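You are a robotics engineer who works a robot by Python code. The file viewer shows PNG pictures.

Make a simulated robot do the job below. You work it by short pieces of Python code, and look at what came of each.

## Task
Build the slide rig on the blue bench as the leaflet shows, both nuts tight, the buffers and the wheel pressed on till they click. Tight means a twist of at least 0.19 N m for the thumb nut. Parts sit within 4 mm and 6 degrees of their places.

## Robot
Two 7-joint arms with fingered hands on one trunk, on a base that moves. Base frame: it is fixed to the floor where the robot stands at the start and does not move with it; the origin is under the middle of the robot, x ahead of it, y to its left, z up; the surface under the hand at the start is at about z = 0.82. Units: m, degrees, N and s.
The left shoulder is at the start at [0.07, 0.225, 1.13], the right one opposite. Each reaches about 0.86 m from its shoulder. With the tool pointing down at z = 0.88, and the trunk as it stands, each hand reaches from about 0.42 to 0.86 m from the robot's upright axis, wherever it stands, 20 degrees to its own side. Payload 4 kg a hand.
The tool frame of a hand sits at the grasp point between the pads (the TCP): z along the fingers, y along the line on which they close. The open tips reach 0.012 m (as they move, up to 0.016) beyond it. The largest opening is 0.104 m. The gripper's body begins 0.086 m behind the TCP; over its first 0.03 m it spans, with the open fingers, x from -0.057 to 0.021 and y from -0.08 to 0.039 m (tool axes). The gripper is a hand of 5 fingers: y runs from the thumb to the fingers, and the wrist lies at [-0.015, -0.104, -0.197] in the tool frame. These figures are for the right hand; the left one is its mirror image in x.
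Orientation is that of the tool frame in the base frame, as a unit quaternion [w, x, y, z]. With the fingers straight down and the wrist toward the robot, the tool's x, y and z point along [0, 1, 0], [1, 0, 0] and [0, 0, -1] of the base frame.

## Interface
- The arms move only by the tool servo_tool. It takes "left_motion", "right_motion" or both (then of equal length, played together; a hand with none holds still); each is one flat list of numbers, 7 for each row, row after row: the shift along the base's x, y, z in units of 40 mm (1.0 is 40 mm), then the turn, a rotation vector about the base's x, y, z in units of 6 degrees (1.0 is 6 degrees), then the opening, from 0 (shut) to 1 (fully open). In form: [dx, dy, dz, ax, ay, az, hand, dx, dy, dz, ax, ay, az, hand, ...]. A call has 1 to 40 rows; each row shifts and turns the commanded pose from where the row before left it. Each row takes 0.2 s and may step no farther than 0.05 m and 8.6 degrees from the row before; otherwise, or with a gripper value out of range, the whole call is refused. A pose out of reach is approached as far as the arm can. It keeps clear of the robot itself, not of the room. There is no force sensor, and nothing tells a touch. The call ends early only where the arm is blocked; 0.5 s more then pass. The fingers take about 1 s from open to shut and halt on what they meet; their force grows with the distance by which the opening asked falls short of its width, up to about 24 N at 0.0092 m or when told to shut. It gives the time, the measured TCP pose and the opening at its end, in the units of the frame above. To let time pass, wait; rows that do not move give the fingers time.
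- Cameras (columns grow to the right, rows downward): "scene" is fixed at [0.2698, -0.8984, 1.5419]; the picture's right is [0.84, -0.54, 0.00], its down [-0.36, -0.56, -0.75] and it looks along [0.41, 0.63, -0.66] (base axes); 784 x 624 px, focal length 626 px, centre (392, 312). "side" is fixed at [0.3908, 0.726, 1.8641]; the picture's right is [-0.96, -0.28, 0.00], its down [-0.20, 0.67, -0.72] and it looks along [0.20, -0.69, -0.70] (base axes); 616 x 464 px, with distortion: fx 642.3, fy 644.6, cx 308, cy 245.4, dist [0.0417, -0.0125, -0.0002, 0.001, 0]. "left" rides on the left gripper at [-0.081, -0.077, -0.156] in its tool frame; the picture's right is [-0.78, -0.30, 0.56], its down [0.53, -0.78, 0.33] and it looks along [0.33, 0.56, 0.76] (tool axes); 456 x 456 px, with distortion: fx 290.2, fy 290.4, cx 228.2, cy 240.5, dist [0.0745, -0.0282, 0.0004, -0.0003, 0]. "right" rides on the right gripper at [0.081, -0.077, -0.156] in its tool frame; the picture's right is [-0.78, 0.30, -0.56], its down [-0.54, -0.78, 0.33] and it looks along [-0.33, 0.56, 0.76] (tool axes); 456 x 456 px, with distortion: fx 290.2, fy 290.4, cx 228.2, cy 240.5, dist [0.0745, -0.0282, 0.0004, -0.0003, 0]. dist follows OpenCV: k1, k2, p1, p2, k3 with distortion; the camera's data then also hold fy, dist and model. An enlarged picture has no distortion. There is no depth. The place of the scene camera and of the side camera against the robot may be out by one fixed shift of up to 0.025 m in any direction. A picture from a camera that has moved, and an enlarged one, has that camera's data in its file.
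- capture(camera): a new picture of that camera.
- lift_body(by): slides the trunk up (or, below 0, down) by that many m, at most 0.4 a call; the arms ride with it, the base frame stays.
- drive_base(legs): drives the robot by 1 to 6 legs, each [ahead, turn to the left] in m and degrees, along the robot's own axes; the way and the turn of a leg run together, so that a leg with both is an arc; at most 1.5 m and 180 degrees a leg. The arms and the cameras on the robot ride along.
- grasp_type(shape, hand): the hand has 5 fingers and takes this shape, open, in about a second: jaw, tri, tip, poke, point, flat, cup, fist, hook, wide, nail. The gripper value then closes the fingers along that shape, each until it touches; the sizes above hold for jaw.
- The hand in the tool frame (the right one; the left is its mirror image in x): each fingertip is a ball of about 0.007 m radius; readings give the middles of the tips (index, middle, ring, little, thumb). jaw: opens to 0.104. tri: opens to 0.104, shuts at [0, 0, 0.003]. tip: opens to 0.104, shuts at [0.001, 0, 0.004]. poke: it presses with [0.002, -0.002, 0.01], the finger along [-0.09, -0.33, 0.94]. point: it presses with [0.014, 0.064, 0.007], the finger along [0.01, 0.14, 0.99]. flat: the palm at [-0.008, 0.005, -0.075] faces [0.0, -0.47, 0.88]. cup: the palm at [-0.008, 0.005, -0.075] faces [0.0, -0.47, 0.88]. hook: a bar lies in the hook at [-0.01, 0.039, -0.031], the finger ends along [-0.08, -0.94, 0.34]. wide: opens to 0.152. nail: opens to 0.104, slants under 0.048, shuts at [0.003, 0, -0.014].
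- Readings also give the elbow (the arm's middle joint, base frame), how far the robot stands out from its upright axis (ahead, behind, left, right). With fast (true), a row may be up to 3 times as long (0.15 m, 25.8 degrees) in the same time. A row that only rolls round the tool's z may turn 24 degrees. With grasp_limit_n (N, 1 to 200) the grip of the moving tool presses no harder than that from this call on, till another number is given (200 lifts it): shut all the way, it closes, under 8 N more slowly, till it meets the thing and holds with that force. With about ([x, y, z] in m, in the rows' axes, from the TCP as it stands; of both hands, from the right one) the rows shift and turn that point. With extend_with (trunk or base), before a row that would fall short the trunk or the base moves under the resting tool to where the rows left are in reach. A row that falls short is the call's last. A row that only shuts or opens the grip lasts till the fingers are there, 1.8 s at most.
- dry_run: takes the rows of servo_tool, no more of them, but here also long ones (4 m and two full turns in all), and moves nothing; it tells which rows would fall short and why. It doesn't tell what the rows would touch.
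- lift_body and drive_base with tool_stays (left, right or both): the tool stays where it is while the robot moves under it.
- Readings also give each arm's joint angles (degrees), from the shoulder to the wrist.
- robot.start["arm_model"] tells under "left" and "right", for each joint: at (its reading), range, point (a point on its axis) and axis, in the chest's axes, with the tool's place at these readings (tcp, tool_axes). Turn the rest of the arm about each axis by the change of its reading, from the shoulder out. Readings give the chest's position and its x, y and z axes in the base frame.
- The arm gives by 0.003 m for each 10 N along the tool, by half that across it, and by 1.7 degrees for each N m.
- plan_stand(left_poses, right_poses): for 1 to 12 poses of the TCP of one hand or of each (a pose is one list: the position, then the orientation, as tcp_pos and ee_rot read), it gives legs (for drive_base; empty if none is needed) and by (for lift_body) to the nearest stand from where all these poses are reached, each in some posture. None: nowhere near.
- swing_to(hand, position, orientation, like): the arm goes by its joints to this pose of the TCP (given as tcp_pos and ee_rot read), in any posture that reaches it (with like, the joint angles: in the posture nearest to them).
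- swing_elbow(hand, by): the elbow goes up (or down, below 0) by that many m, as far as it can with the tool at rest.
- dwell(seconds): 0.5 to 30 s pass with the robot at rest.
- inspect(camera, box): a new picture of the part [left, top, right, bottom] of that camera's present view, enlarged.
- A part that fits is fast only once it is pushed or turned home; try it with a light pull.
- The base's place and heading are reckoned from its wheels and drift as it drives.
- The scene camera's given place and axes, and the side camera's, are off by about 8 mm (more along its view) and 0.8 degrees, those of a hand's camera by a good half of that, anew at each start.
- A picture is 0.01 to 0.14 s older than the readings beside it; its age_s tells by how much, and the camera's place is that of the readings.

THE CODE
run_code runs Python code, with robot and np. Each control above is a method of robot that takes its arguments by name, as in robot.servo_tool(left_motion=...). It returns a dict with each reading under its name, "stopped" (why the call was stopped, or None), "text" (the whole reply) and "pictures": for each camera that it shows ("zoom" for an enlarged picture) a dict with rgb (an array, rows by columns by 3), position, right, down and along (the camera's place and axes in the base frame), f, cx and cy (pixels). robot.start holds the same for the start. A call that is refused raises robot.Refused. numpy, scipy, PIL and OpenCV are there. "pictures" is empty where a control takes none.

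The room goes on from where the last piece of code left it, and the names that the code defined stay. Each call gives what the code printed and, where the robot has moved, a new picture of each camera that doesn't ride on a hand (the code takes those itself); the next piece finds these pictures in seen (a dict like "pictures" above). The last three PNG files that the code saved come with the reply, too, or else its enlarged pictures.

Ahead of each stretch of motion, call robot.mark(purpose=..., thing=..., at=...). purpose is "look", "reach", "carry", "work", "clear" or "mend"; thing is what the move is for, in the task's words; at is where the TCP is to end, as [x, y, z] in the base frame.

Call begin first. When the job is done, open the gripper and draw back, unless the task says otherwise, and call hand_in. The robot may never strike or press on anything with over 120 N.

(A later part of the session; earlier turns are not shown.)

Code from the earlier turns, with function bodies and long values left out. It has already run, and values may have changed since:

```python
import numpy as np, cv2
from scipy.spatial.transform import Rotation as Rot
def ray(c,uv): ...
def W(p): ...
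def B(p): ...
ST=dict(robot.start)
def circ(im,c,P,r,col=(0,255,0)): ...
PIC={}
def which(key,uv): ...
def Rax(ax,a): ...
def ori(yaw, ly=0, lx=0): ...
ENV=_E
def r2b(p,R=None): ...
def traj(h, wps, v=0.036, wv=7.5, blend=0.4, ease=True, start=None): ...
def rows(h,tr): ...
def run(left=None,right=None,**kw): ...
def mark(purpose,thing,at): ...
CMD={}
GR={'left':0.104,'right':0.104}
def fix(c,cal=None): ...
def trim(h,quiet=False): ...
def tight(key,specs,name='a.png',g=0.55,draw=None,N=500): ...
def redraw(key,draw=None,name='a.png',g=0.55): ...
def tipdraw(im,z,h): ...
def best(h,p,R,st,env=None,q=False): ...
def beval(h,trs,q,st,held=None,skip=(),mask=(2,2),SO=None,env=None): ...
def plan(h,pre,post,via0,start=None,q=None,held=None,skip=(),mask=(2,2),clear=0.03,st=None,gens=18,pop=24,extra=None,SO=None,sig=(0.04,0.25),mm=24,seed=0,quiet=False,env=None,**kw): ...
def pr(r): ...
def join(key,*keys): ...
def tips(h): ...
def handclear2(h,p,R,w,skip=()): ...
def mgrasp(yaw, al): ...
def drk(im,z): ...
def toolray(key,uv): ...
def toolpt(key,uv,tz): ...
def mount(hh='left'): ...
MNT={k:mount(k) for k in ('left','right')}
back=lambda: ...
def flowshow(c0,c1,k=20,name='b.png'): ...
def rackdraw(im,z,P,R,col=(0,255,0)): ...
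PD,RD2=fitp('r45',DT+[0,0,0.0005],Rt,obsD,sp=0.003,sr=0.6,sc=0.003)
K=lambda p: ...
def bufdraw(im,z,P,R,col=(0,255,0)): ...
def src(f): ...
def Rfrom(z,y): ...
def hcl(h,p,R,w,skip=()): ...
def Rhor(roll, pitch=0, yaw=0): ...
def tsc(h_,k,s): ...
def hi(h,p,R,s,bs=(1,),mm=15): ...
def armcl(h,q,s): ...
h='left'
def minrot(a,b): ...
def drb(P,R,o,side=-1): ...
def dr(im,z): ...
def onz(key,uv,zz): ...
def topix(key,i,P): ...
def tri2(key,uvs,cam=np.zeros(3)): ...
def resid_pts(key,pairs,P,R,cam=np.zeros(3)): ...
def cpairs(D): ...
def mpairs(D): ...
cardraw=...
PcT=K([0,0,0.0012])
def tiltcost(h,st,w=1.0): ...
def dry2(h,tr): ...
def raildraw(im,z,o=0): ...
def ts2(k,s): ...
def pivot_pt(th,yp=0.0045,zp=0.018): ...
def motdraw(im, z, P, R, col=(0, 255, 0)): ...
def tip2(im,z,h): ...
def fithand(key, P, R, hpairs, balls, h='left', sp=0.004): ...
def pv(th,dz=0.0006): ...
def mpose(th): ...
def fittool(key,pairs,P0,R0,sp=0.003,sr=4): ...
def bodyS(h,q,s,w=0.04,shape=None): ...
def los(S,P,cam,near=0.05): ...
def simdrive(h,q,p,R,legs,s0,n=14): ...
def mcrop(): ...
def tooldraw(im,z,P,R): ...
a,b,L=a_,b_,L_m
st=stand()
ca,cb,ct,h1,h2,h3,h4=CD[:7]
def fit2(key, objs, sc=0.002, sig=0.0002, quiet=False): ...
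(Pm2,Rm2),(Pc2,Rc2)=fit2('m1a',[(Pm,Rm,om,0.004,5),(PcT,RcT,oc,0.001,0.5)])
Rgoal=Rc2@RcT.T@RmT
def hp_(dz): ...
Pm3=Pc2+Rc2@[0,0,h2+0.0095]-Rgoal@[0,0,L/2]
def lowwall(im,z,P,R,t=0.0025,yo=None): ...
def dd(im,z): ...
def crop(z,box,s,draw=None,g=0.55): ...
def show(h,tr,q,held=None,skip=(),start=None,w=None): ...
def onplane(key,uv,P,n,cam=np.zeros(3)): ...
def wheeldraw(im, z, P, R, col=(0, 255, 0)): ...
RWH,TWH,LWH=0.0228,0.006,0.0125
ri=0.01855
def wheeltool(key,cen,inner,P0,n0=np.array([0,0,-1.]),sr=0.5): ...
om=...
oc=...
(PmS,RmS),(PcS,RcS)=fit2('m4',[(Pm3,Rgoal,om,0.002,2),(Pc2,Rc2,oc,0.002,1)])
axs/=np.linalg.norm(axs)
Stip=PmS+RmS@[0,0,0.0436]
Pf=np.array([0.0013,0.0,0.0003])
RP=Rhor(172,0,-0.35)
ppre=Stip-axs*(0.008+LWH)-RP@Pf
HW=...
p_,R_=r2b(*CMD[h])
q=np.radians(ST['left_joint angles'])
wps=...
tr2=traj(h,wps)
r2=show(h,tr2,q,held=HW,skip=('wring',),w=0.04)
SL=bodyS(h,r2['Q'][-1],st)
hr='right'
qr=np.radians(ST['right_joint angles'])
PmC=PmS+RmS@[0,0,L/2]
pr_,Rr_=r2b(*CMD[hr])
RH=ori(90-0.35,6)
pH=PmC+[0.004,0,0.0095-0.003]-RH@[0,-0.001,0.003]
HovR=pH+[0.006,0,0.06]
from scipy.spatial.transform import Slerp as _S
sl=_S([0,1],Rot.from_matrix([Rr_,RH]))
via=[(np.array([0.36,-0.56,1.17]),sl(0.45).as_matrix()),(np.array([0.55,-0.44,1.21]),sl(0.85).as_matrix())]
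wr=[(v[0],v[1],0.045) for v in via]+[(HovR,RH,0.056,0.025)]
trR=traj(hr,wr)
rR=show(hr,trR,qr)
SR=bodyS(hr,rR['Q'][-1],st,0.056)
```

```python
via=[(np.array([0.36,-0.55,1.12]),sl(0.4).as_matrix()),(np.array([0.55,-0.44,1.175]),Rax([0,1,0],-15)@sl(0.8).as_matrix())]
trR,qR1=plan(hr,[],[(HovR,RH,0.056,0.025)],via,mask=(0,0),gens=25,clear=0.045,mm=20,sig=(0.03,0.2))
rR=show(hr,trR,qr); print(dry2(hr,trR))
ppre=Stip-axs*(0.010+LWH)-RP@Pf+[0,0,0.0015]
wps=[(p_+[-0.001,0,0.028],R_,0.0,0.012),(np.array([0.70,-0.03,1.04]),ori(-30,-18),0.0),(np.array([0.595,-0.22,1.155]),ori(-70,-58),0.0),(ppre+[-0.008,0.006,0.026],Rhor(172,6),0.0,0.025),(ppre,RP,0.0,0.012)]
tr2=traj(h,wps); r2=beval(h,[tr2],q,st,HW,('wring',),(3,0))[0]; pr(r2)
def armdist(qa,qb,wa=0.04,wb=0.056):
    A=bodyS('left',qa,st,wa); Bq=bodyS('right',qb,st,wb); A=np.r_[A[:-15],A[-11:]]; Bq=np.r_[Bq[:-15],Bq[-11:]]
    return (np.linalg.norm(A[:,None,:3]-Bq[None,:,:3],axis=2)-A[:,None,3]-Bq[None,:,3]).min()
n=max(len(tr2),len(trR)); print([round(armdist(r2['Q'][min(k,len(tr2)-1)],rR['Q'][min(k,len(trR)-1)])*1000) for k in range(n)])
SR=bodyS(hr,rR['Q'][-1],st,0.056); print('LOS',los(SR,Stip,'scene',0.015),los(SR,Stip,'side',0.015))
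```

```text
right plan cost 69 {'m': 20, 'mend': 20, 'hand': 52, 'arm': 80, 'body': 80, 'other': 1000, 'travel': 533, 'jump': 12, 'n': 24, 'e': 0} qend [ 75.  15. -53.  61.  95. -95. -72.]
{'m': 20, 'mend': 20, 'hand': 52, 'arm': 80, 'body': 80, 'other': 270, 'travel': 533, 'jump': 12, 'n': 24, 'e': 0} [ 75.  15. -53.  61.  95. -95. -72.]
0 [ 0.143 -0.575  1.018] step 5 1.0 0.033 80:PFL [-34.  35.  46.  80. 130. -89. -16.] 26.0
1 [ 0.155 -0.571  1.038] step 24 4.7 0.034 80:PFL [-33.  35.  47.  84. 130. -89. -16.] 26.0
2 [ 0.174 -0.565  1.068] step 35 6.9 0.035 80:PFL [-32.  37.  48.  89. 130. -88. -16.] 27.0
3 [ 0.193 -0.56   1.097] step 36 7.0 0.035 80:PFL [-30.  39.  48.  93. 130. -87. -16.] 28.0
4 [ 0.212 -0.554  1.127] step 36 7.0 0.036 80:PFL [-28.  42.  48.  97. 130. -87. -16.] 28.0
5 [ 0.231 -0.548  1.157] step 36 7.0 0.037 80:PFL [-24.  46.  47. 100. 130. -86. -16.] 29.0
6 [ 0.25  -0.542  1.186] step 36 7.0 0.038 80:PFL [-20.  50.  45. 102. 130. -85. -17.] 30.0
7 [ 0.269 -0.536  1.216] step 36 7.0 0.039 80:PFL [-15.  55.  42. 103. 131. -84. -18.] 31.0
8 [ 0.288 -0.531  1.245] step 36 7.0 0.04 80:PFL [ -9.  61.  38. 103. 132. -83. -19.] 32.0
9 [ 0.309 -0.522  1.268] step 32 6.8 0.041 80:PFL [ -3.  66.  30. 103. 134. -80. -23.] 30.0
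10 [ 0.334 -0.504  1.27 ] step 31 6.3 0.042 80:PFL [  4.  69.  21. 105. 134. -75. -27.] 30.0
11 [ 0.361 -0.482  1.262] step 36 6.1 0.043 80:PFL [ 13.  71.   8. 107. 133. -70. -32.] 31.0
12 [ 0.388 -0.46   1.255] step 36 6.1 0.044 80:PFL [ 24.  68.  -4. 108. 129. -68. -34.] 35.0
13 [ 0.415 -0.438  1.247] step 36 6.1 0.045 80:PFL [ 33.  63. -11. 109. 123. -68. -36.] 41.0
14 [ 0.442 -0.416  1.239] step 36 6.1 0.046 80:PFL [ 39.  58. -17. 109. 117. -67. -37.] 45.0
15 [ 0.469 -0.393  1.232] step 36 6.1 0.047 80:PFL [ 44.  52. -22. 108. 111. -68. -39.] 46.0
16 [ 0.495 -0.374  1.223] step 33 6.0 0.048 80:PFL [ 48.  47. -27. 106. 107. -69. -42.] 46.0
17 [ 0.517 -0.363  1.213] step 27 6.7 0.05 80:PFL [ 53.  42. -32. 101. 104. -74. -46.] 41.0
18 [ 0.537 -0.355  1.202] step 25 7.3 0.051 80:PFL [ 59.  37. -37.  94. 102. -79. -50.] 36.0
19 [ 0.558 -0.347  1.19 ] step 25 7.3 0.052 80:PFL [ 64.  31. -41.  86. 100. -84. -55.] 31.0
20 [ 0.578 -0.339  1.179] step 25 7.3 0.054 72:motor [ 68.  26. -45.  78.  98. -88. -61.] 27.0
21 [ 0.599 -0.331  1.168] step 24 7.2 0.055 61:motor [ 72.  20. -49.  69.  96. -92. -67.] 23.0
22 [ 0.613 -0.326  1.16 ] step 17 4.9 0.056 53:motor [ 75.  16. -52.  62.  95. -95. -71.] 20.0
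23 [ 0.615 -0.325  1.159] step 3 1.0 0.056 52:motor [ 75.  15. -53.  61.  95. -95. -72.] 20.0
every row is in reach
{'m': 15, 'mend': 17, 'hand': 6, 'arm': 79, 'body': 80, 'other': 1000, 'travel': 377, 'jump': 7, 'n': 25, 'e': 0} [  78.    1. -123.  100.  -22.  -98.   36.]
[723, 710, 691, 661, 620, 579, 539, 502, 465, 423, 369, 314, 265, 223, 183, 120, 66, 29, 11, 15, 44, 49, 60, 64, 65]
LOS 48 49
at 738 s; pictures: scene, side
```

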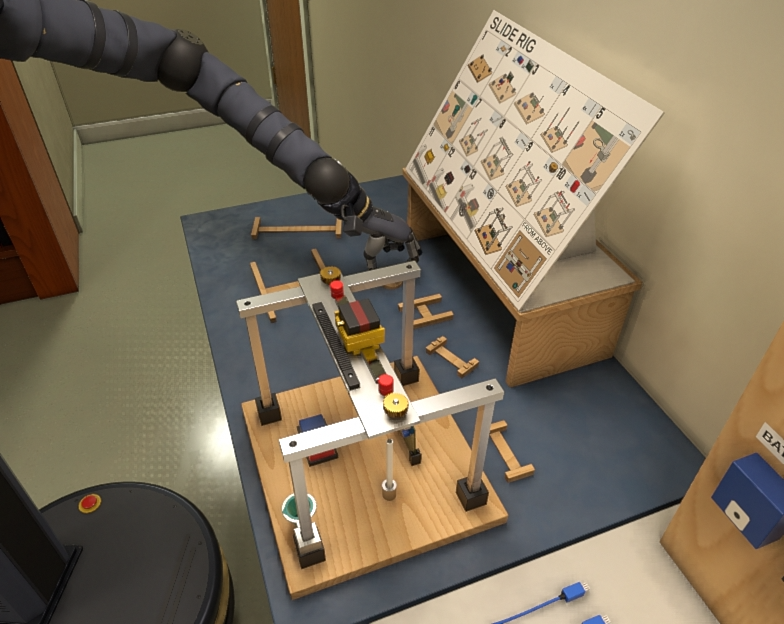

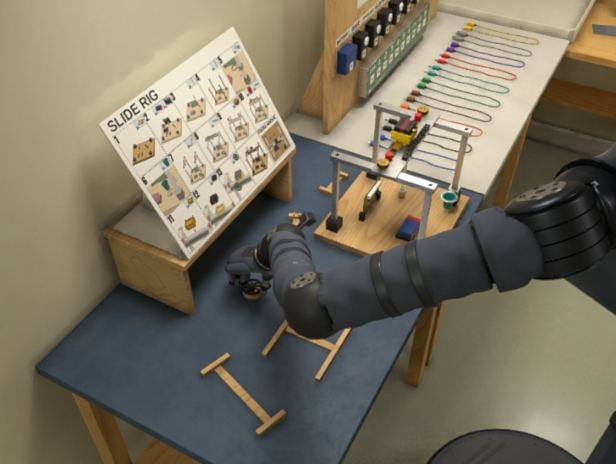

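```python
res=[]
for f1,f2,pit,z1,z2 in [(0.35,0.7,-15,1.14,1.19),(0.3,0.7,-10,1.16,1.20),(0.4,0.8,-25,1.16,1.20),(0.35,0.75,-20,1.18,1.21),(0.3,0.62,-10,1.17,1.20)]:
    wr=[(np.array([0.33,-0.55,z1]),sl(f1).as_matrix(),0.04),(np.array([0.52,-0.43,z2]),Rax([0,1,0],pit)@sl(f2).as_matrix(),0.05),(HovR,RH,0.056,0.025)]
    t=traj(hr,wr); r=beval(hr,[t],qr,st,None,(),(0,0))[0]; pr(r); res.append((t,r))
    for dl in (4,):
        n=max(len(tr2),len(t)+dl); print('  ',min([round(armdist(r2['Q'][min(k,len(tr2)-1)],r['Q'][int(np.clip(k-dl,0,len(t)-1))])*1000) for k in range(n)]))
```

```text
{'m': 14, 'mend': 14, 'hand': 52, 'arm': 80, 'body': 80, 'other': 1000, 'travel': 394, 'jump': 9, 'n': 22, 'e': 0} [  71.   10.  -40.   61.   84. -101.  -72.]
   35
{'m': 14, 'mend': 14, 'hand': 52, 'arm': 80, 'body': 80, 'other': 1000, 'travel': 404, 'jump': 9, 'n': 23, 'e': 0} [  71.   11.  -42.   61.   85. -101.  -72.]
   45
{'m': 13, 'mend': 13, 'hand': 52, 'arm': 80, 'body': 80, 'other': 1000, 'travel': 407, 'jump': 9, 'n': 25, 'e': 0} [  70.   10.  -40.   61.   83. -102.  -72.]
   50
{'m': 14, 'mend': 14, 'hand': 52, 'arm': 80, 'body': 80, 'other': 1000, 'travel': 406, 'jump': 9, 'n': 25, 'e': 0} [  71.   11.  -42.   61.   85. -101.  -72.]
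   58
{'m': 15, 'mend': 15, 'hand': 52, 'arm': 80, 'body': 80, 'other': 1000, 'travel': 408, 'jump': 8, 'n': 23, 'e': 0} [  71.   11.  -43.   61.   86. -100.  -72.]
   43
at 738 s; pictures: none, as the robot has not moved
```

```python
trR=res[1][0]; dl=6
TR=[(pr_,Rr_,GR[hr])]*dl+list(trR); n=max(len(TR),len(tr2)); TL=list(tr2)+[tr2[-1]]*(n-len(tr2)); TR=TR+[TR[-1]]*(n-len(TR))
print(n,robot.dry_run(left_motion=rows('left',TL),right_motion=rows('right',TR))['text'].split('\n')[0])
print(min([round(armdist(r2['Q'][min(k,len(tr2)-1)],res[1][1]['Q'][int(np.clip(k-dl,0,len(trR)-1))])*1000) for k in range(n)]))
mark('carry','wheel',Stip-axs*(LWH-0.007)-RP@Pf)
run(left=TL,right=TR,grasp_limit_n=200); trim(h); trim(hr)
Pq=Stip+[-0.008,0,0]
tight('x1',[('scene',Pq,0.04),('left',Pq,0.04)],name='a.png',N=800,g=0.5)
tight('x1r',[('right',Pq,0.045),('side',Pq,0.045)],name='b.png',N=800,g=0.5)
```

```text
29 every row is in reach
58
left t=744.2 tcp [ 0.5574 -0.3259  1.0892] err mm [ 0.7 -0.5 -0.2] deg [-0.02  0.11 -0.1 ] w 0.0329 q [71.3, 4.5, -116.1, 100.5, -28.8, -94.0, 28.2] el [0.528 0.015 1.215]
right t=744.2 tcp [ 0.6151 -0.3257  1.1583] err mm [-0.2 -1.  -0.4] deg [-0.09 -0.24  0.19] w 0.0556 q [72.6, 12.3, -45.3, 60.6, 88.0, -98.9, -72.5] el [ 0.318 -0.456  1.245]
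left reading-cmd [ 0.6 -0.1 -0.7] [-0.01  0.11 -0.1 ]
right reading-cmd [ 0.2 -0.9 -0.7] [-0.09 -0.24  0.19]
at 744 s; pictures: scene, side, a.png, b.png
```

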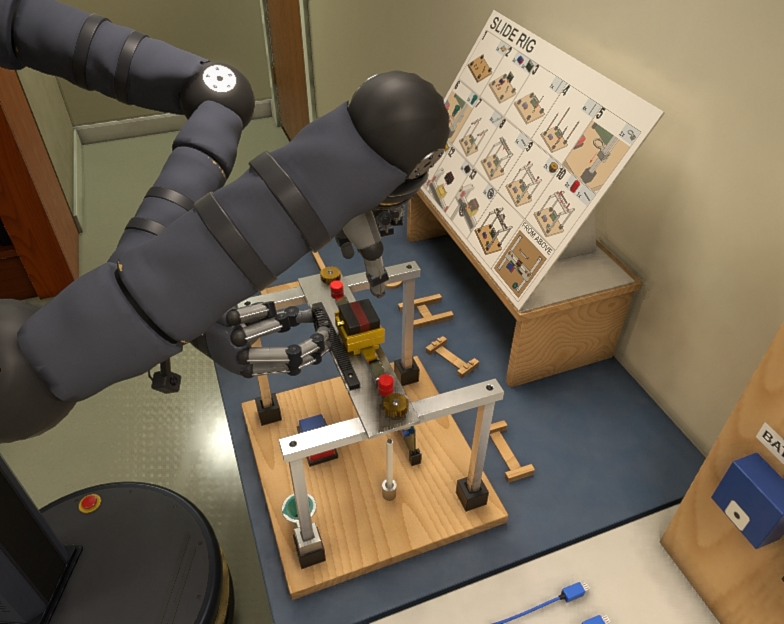

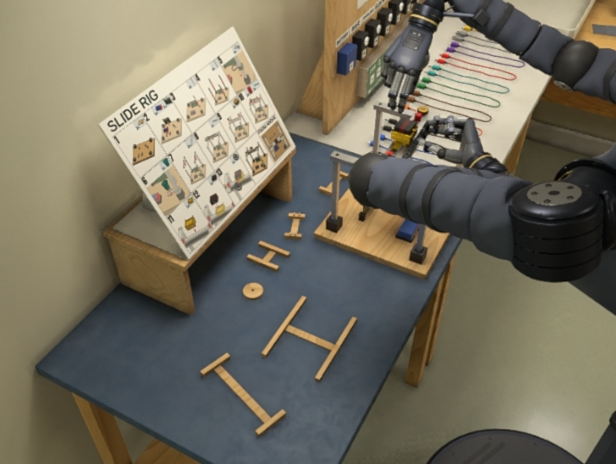

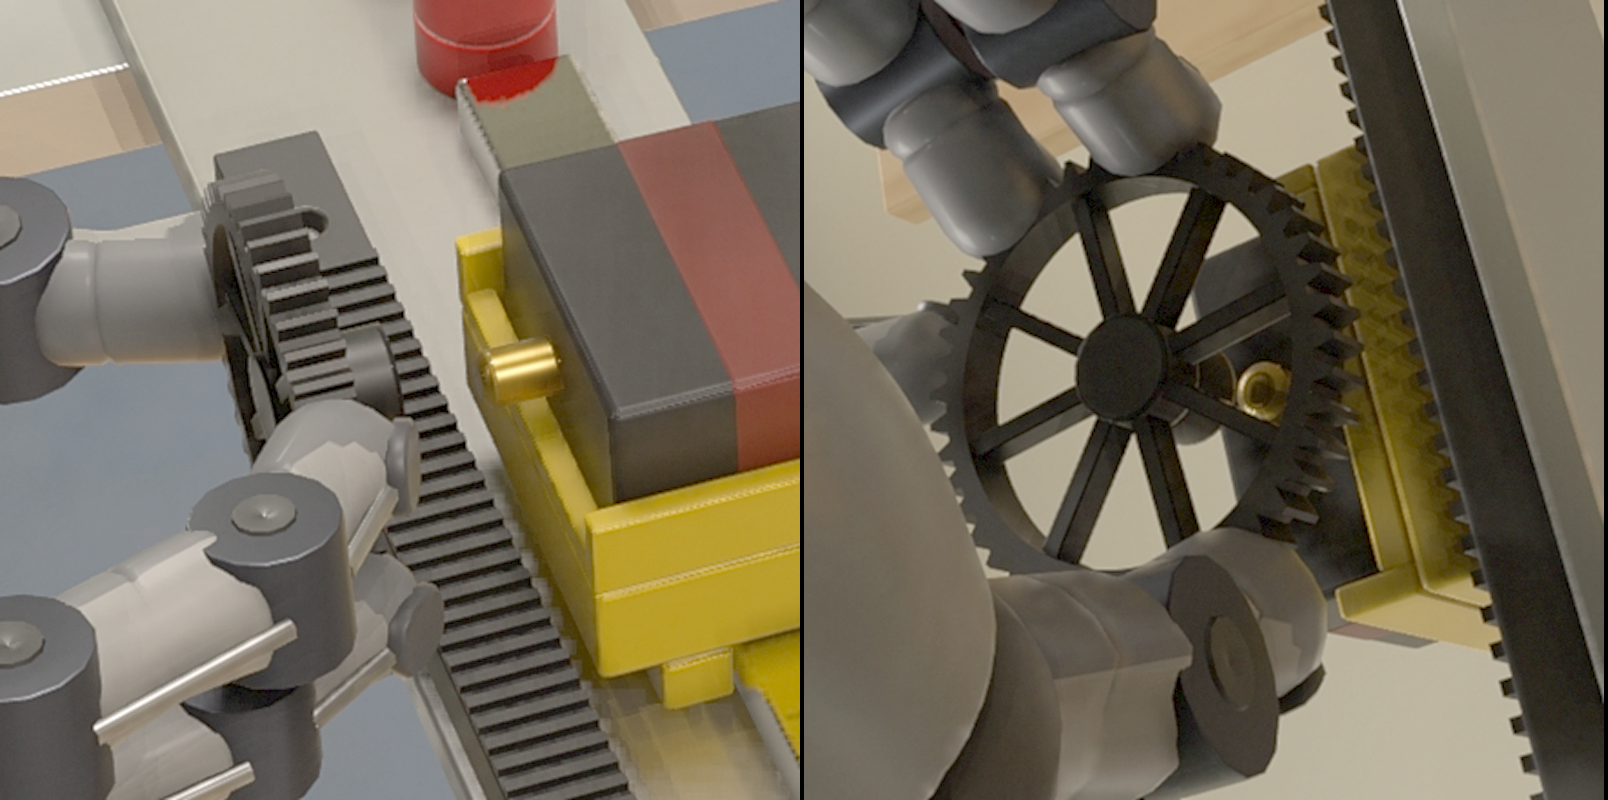

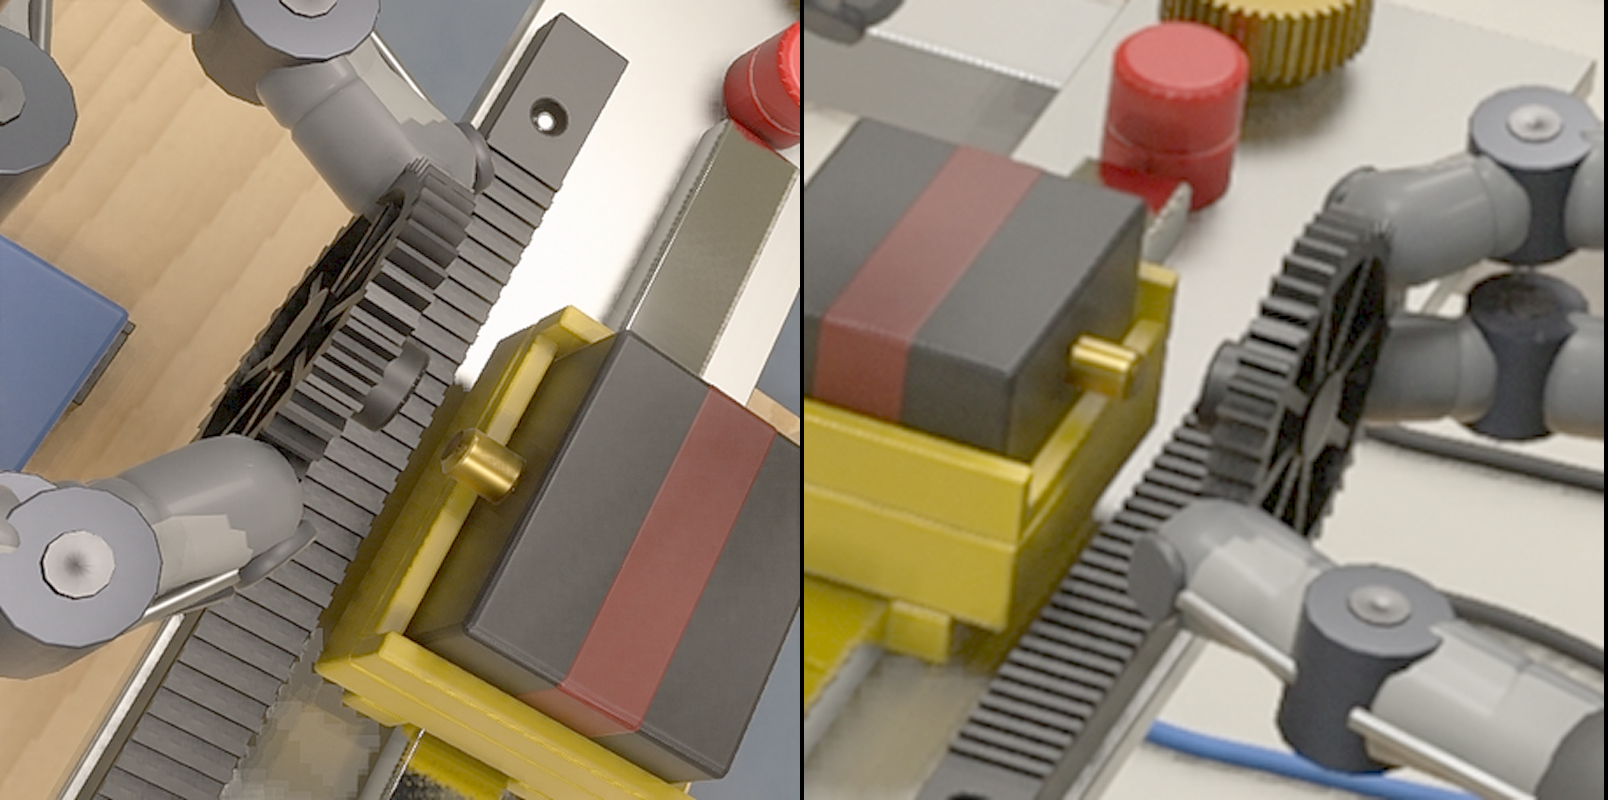

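```python
join('x1a','x1','x1r'); o=1608
p_,R_=r2b(*CMD[h]); Pw0=p_+R_@Pf; Rw0=R_@np.diag([1,-1,-1.])
om=[('p',(-a,b,L),(498,173),(o+629,329),(o+1010,372)),('p',(a,b,L),(611,417),(o+463,631),(o+1146,199)),('p',(a,b,0),(o+727,779),(o+868,116)),('p',(0,0,0.0436),(487,376),(1262,393),(o+457,452),(o+1134,374))]
ow=[('p',(0,0,0.0004),(1122,367),(o+299,331),(o+1322,415),(262,410)),('c',(0,0,0),(0,0,1),ri,(1150,174),(1075,196),(986,297),(963,385),(972,455),(1045,553),(1276,442),(1294,365),(1280,270),(1228,195))]
(Pm5,Rm5),(Pw5,Rw5)=fit2('x1a',[(PmS,RmS,om,0.0007,0.5),(Pw0,Rw0,ow,0.004,3)])
def dd(im,z):
    s=fit2.cam[z['cam']]; motdraw(im,z,Pm5-s,Rm5); wheeldraw(im,z,Pw5-s,Rw5)
redraw('x1',dd,name='a.png',g=0.4); redraw('x1r',dd,name='b.png',g=0.4)
hub=Pw5-Rw5[:,2]*LWH; tipS=Pm5+Rm5@[0,0,0.0436]; print('hub end - shaft tip',(hub-tipS)*1000,'axes',Rw5[:,2].round(3),Rm5[:,2].round(3))
```

```text
obj 0 [ 0.6233 -0.3259  1.0895] d [ 0.1 -0.2  0.4] [ 0.1 -0.4 -0.4] sd [0.1 0.4 0.4] [0.3 0.4 0.2]
obj 1 [ 0.558  -0.3245  1.092 ] d [0.8 0.7 1.5] [-0.  -0.4 -0. ] sd [0.2 0.4 0.4] [3.  0.8 0.9]
cams [ 1.6  1.3  3.  -0.9  1.   1.1 -0.   0.5 -0.4] 
 res [-0.3  0.2  0.3 -0.1  0.1 -0.1  0.  -0.   0.2 -0.2  0.3 -0.  -0.2  0.   0.2  0.   0.  -0.   0.1  0.1 -0.2 -0.4 -0.4 -0.2  0.6 -0.5 -0.3 -0.1  0.1 -0.   0.2 -0.1  0.2  0.3  0.3  0.2  0.3  0.1  0.1
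 -0.  -0.1 -0.1  0.1 -0.1 -0.   0.1  0.   0.1  0.  -0.   0.   0.2  0.  -0.  -0.  -0.1 -0.2  0.3]
hub end - shaft tip [-9.2153  0.6411  2.8403] axes [-1.     0.007 -0.007] [-1.     0.016 -0.006]
at 744 s; pictures: a.png, b.png
```

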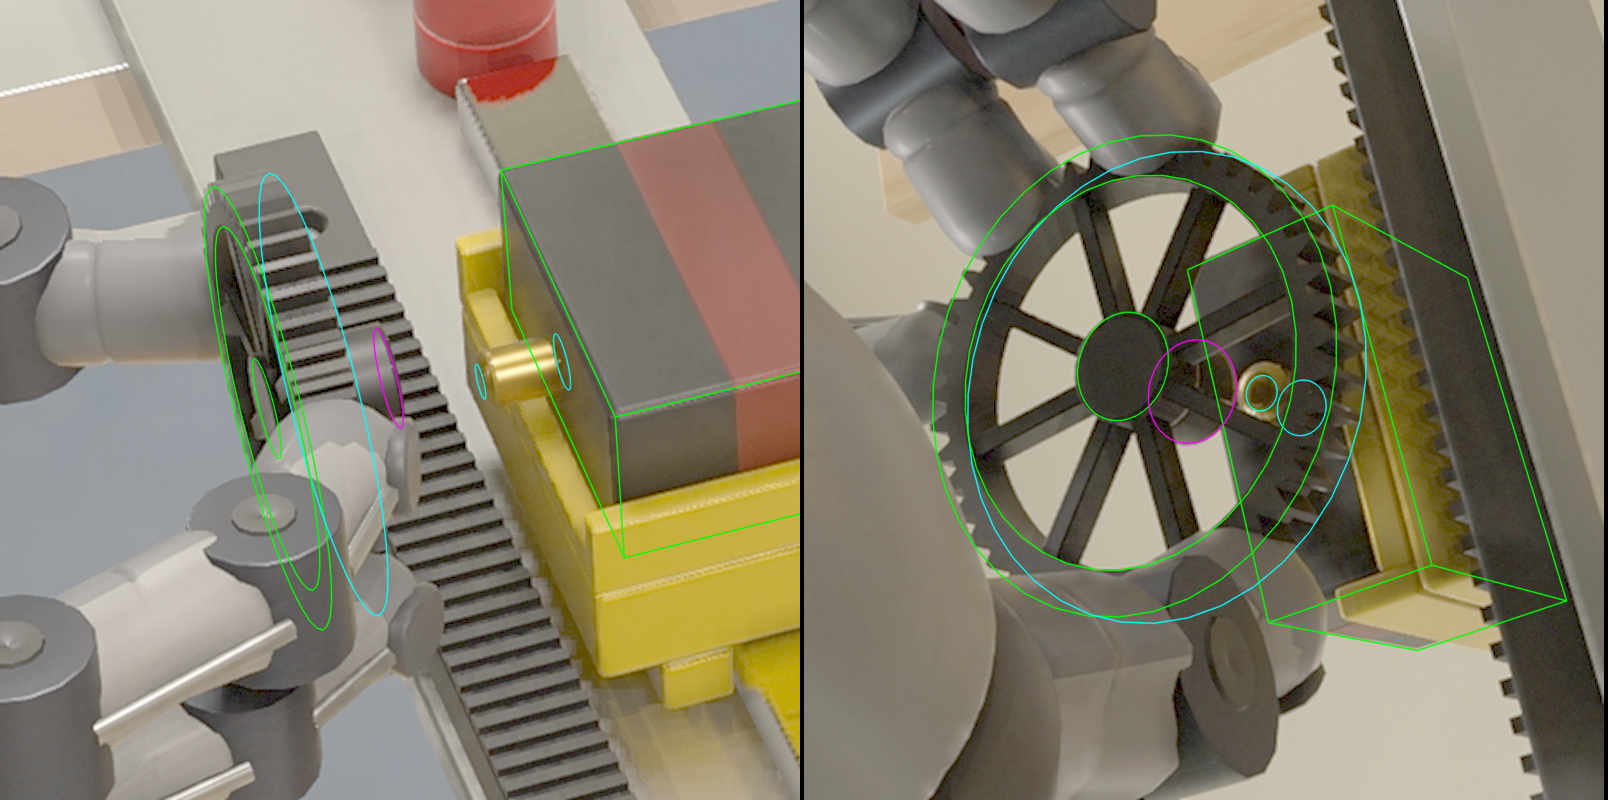

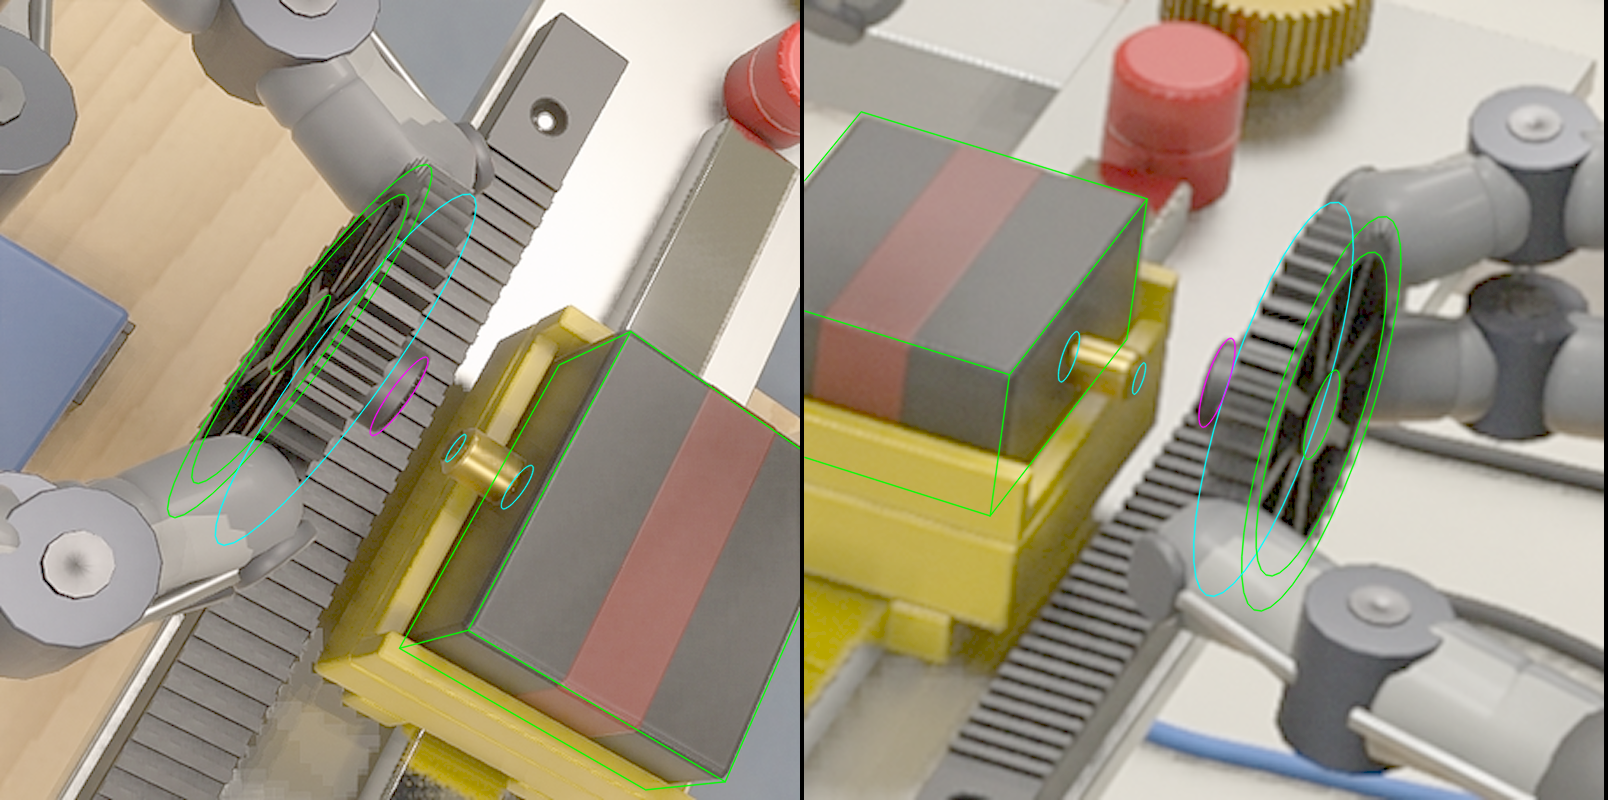

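```python
prc,Rrc=r2b(*CMD[hr]); z=PIC['x1r'][0][0]; camb=B(fix(z)['position'])
oR=camb+fit2.cam['right']-(prc+Rrc@MNT['right'][0]); print('right real-cmd',oR*1000)
tb=np.array([r2b(t) for t in tips(hr)]); print(((tb-prc)@Rrc*1000).round(1))
tight('x1t',[('side',prc,0.05),('scene',prc,0.05),('right',prc,0.06)],name='a.png',N=600,draw=lambda im,z:tipdraw(im,z,hr))
PmC=Pm5+Rm5@[0,0,L/2]; print(PmC)
RH=ori(90-0.6,2); pH=PmC+[0.004,0,0.0095-0.0026]-RH@[0,0,0.003]-oR
tR=traj(hr,[(pH+[0,0,0.02],RH,0.056,0.016),(pH,RH,0.054,0.008)]); qr=np.radians(ST['right_joint angles']); rR=show(hr,tR,qr)
SR=bodyS(hr,rR['Q'][-1],st,0.056); print('LOS',los(SR,Stip,'scene',0.015),los(SR,Stip,'side',0.015))
```

```text
right real-cmd [-0.801   0.7219  0.2695]
[[  9.3  33.4   4.8]
 [ -8.9  34.6   4.1]
 [-24.5  -7.6 -55.1]
 [-35.5  -9.6 -61. ]
 [  0.3 -35.9   3.1]]
[ 0.6058 -0.3257  1.0894]
{'m': 16, 'mend': 18, 'hand': 7, 'arm': 80, 'body': 80, 'other': 41, 'travel': 16, 'jump': 1, 'n': 8, 'e': 0} [ 68.  12. -47.  57.  87. -97. -75.]
0 [ 0.615 -0.325  1.157] step 2 0.2 0.056 49:motor [ 72.  12. -45.  61.  88. -99. -72.] 16.0
1 [ 0.614 -0.325  1.148] step 9 0.9 0.056 41:motor [ 72.  12. -46.  60.  88. -99. -73.] 16.0
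2 [ 0.612 -0.326  1.134] step 14 1.5 0.056 28:motor [ 71.  12. -46.  59.  88. -99. -73.] 16.0
3 [ 0.611 -0.326  1.121] step 13 1.2 0.056 17:motor [ 70.  12. -47.  58.  88. -99. -74.] 16.0
4 [ 0.61  -0.326  1.112] step 9 0.3 0.055 10:motor [ 70.  12. -47.  57.  87. -98. -74.] 17.0
5 [ 0.61  -0.326  1.104] step 7 0.0 0.055 7:motor [ 69.  12. -47.  57.  87. -98. -75.] 17.0
6 [ 0.61  -0.326  1.1  ] step 5 0.0 0.054 6:carrR [ 69.  12. -47.  57.  87. -97. -75.] 18.0
7 [ 0.61  -0.326  1.099] step 1 0.0 0.054 6:carrR [ 68.  12. -47.  57.  87. -97. -75.] 18.0
LOS 22 25
at 744 s; pictures: a.png
```

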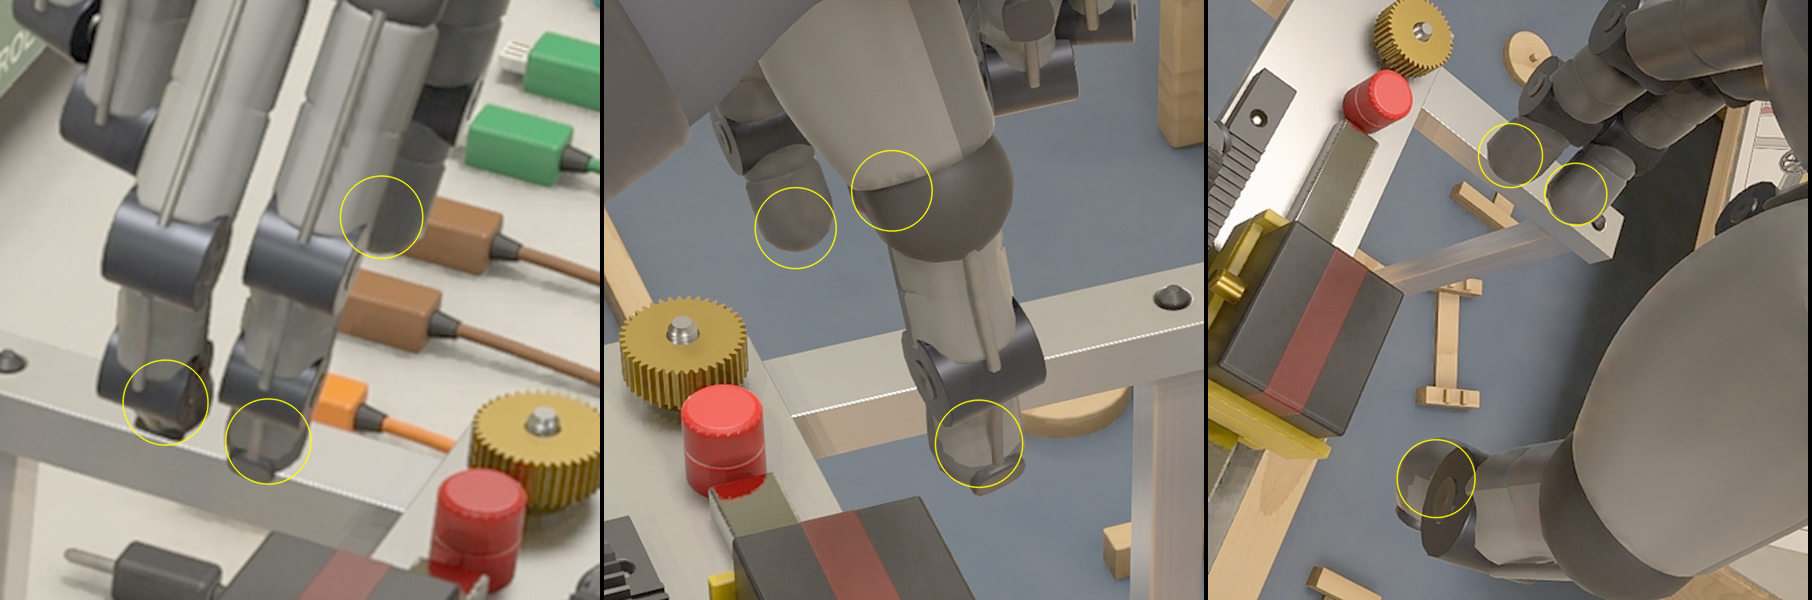

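```python
axs=-(Rm5[:,2]+RmS[:,2])/2; axs[2]=0; axs/=np.linalg.norm(axs)
p_,R_=r2b(*CMD[h]); d=(tipS-axs*0.003)-hub; print(d*1000)
tL=[(p_+d*np.array([fu,fv,fv]),R_,0.0) for fu,fv in [(0.05,0.1),(0.2,0.35),(0.4,0.65),(0.6,0.9),(0.78,1),(0.92,1),(1,1),(1,1)]]
mark('reach','motor',pH)
run(left=tL,right=tR); trim(h); trim(hr)
Pq=Stip+[0.008,0,0]
tight('x2',[('scene',Pq,0.045),('left',Pq,0.04)],name='a.png',N=800,g=0.45)
tight('x2r',[('right',Pq,0.045),('side',Pq,0.045)],name='b.png',N=800,g=0.45)
```

```text
[ 6.2155 -0.6019 -2.8403]
left t=746.2 tcp [ 0.5629 -0.3263  1.0847] err mm [-0.3 -0.3 -1.7] deg [-0.09  0.09 -0.  ] w 0.0328 q [68.7, 5.9, -113.4, 99.6, -31.3, -91.6, 26.2] el [0.526 0.022 1.2  ]
right t=746.2 tcp [ 0.6092 -0.326   1.0988] err mm [-1.3  0.4 -0.2] deg [ 0.11  0.17 -0.22] w 0.0545 q [69.7, 12.5, -50.5, 56.9, 89.7, -95.7, -74.9] el [ 0.316 -0.455  1.225]
left reading-cmd [-0.3 -0.  -0.9] [-0.09  0.09 -0.  ]
right reading-cmd [-0.1  0.6 -0.1] [ 0.11  0.16 -0.22]
at 746 s; pictures: scene, side, a.png, b.png
```

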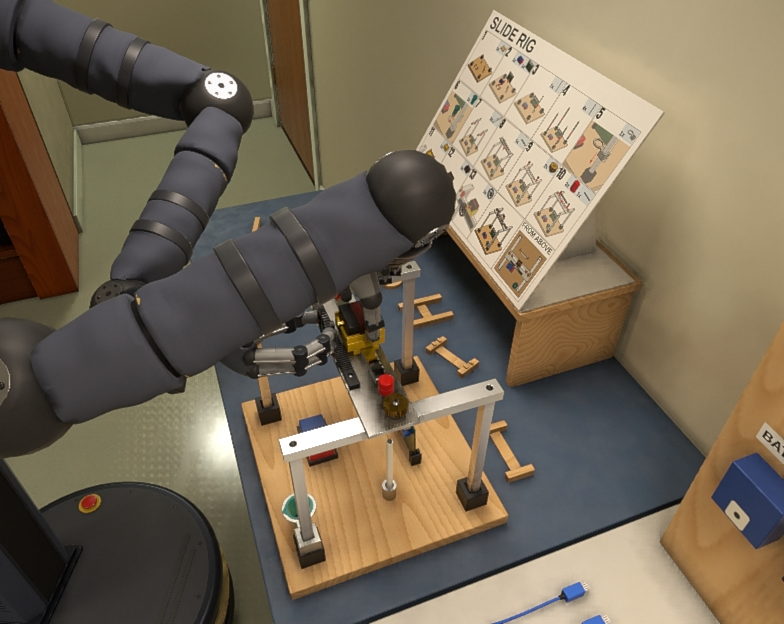

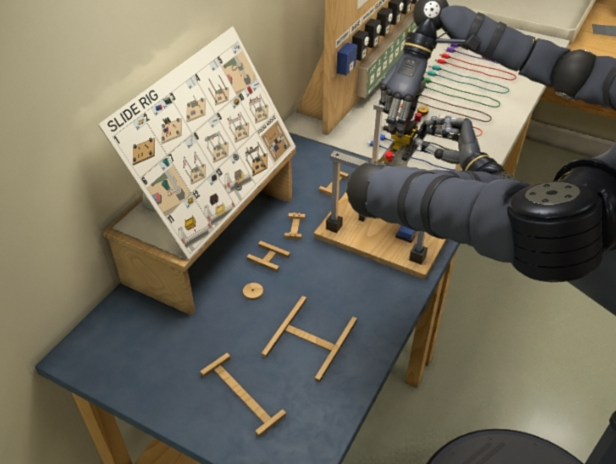

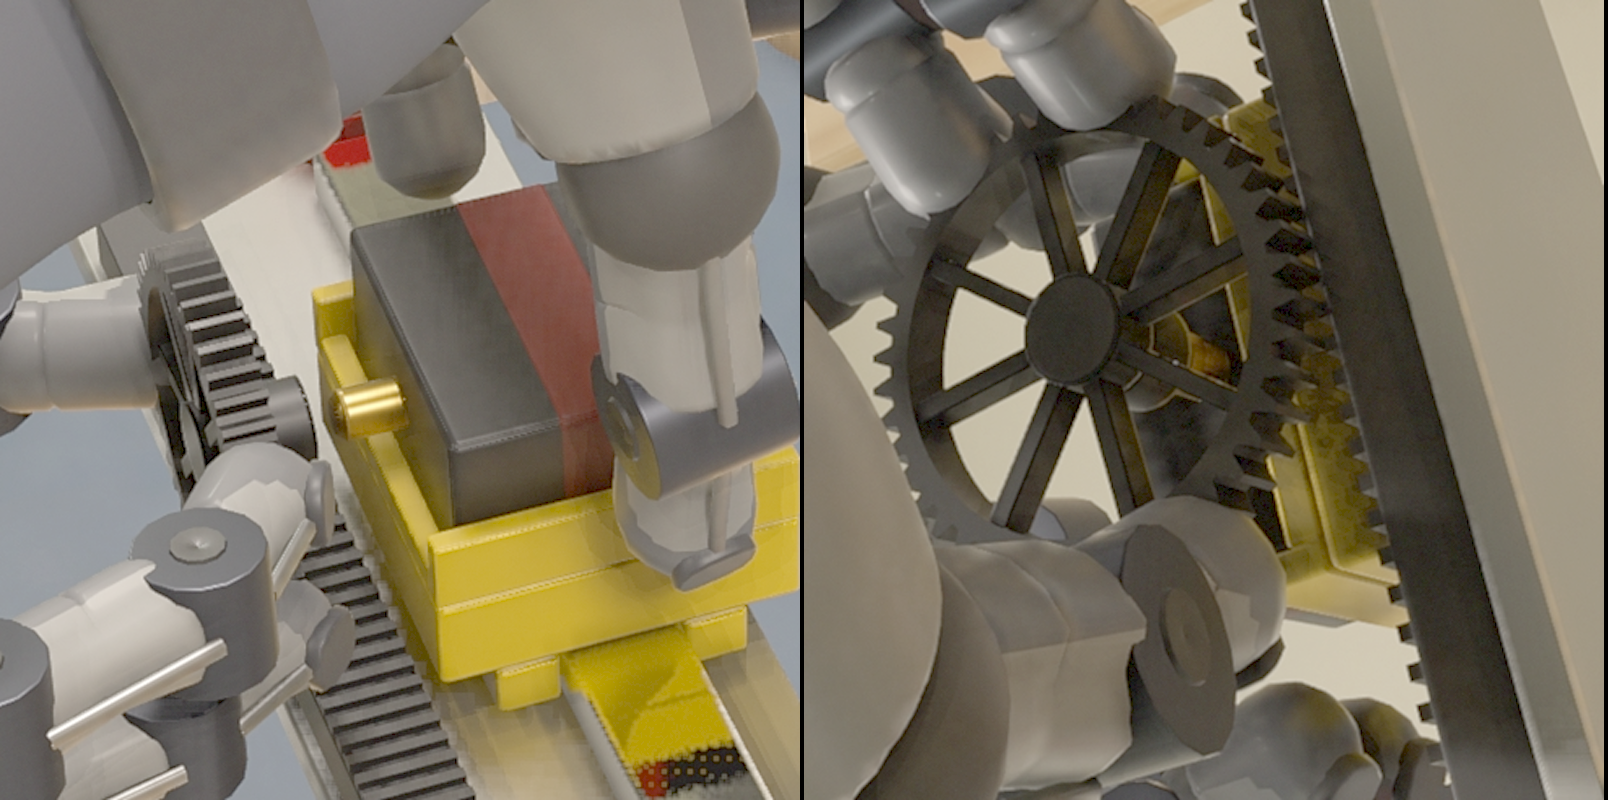

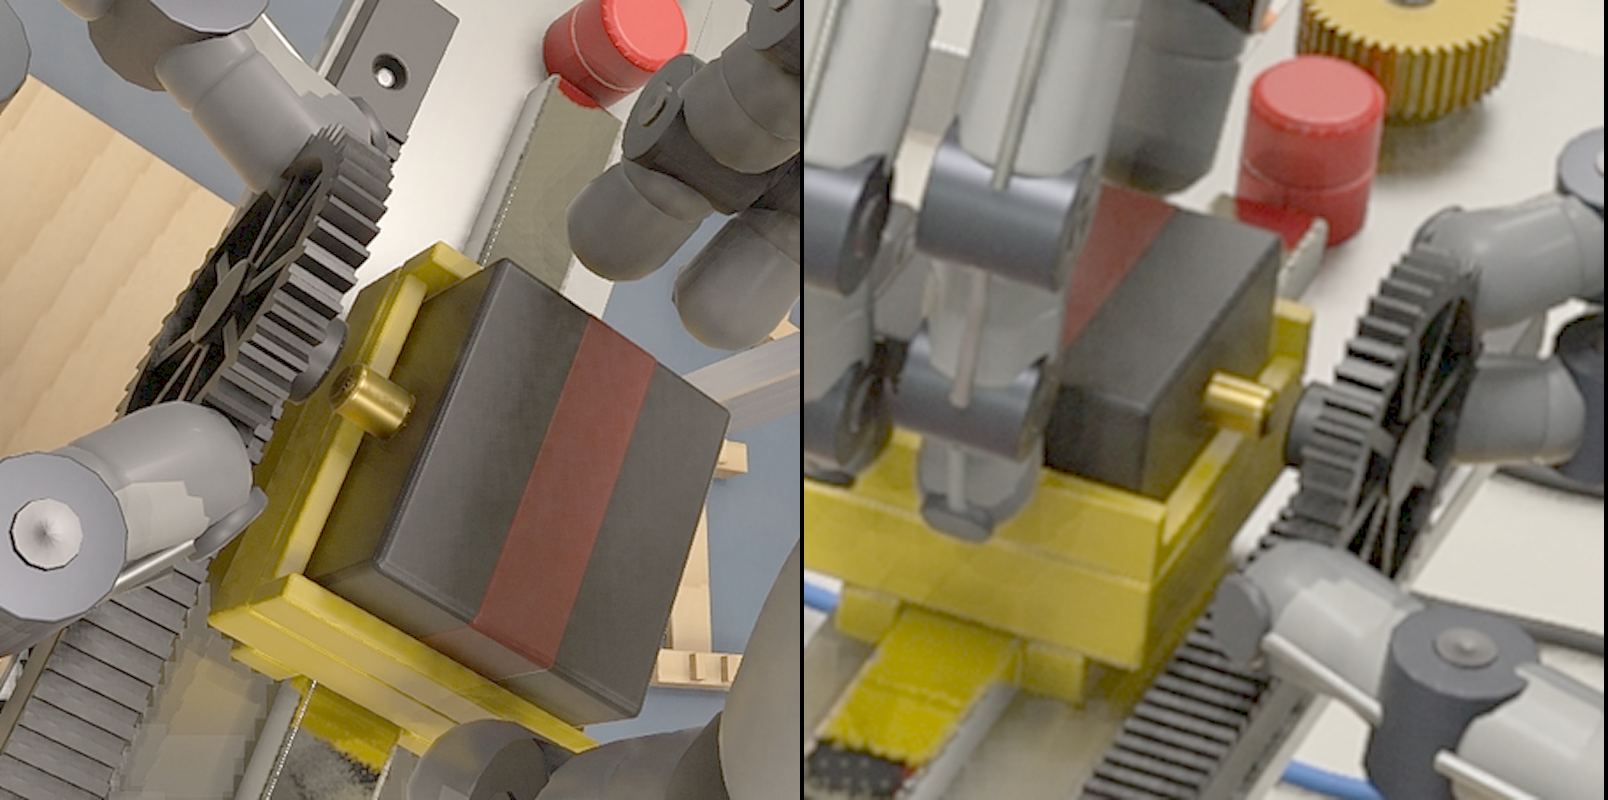

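```python
join('x2a','x2','x2r')
om=[('p',(-a,b,L),(351,230),(o+504,255),(o+1142,413)),('p',(a,b,L),(451,448),(o+374,568),(o+1282,234)),('p',(a,b,0),(o+640,717)),('p',(-a,b,0),(o+732,410)),('p',(0,0,0.0436),(337,412),(o+345,385),(o+1270,413))]
p_,R_=r2b(*CMD[h]); Pw6=Pw5+d
ow=[('p',(0,0,0.0004),(1072,328),(o+220,300),(o+1409,452)),('c',(0,0,0),(0,0,1),ri,(1100,132),(1022,155),(932,258),(907,345),(916,418),(992,520),(1232,408),(1250,330),(1240,240),(1178,154))]
(Pm6,Rm6),(Pw6,Rw6)=fit2('x2a',[(Pm5,Rm5,om,0.0005,0.4),(Pw6,Rw5,ow,0.002,0.5)])
def tri3(key,uvs):
    A=np.zeros((3,3)); b_0=np.zeros(3); Ls=[]
    for uv in uvs:
        z,u=which(key,uv); cf=fix(z); c=B(cf['position']); dd_=B(cf['position']+ray(cf,u))-c; dd_/=np.linalg.norm(dd_); c=c+fit2.cam[z['cam']]
        M=np.eye(3)-np.outer(dd_,dd_); A+=M; b_0+=M@c; Ls.append((M,c))
    X=np.linalg.solve(A,b_0); return X,[round(np.linalg.norm(M@(X-c))*1000,1) for M,c in Ls]
PmC=Pm6+Rm6@[0,0,L/2]; balls=[]
for nm,uvs in [('index',[(428,143),(o+624,226),(o+977,478)]),('thumb',[(683,512),(o+480,788),(o+1160,140)])]:
    X,rs=tri3('x2a',uvs); balls.append(X); print(nm,((X-PmC)*1000).round(1),rs)
tb=np.array([r2b(t) for t in tips(hr)]); print(((tb-PmC)*1000).round(1)[[0,1,4]])
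hub=Pw6-Rw6[:,2]*LWH; tipS=Pm6+Rm6@[0,0,0.0436]; print('hub end - shaft tip',(hub-tipS)*1000)
def dd(im,z):
    s=fit2.cam[z['cam']]; motdraw(im,z,Pm6-s,Rm6); wheeldraw(im,z,Pw6-s,Rw6); circ(im,z,W([x-s for x in balls]),0.0065,(255,255,0))
redraw('x2',dd,name='a.png',g=0.4); redraw('x2r',dd,name='b.png',g=0.4)
```

```text
obj 0 [ 0.6233 -0.3258  1.0898] d [0.  0.1 0.3] [-0.2 -0.2  0.1] sd [0.1 0.3 0.3] [0.3 0.3 0.2]
obj 1 [ 0.5639 -0.325   1.09  ] d [-0.3  0.2  0.8] [-0.  -0.3 -0.1] sd [0.3 0.4 0.5] [0.5 0.4 0.4]
cams [ 1.1  2.6  2.  -1.2  1.4  0.4 -0.2  0.2 -0.4] 
 res [-0.1  0.   0.3 -0.2  0.1  0.  -0.  -0.  -0.1 -0.2  0.3  0.  -0.  -0.1  0.3 -0.1 -0.1  0.   0.   0.  -0.1 -0.1  0.2 -0.1  0.4 -0.3 -0.4  0.3 -0.2  0.   0.1  0.1  0.1  0.1  0.2 -0.  -0.  -0.  -0.1
 -0.   0.   0.  -0.  -0.  -0.   0.3  0.  -0.1  0.1 -0.1 -0.   0.1]
index [-3.8 35.3  5.8] [np.float64(0.3), np.float64(0.7), np.float64(0.8)]
thumb [  2.8 -34.3   6.7] [np.float64(0.6), np.float64(0.8), np.float64(0.5)]
[[ -4.1  33.7   4.7]
 [ 14.1  34.7   5.9]
 [  4.7 -35.6   6.2]]
hub end - shaft tip [-3.3383  0.1885  0.7576]
at 746 s; pictures: a.png, b.png
```

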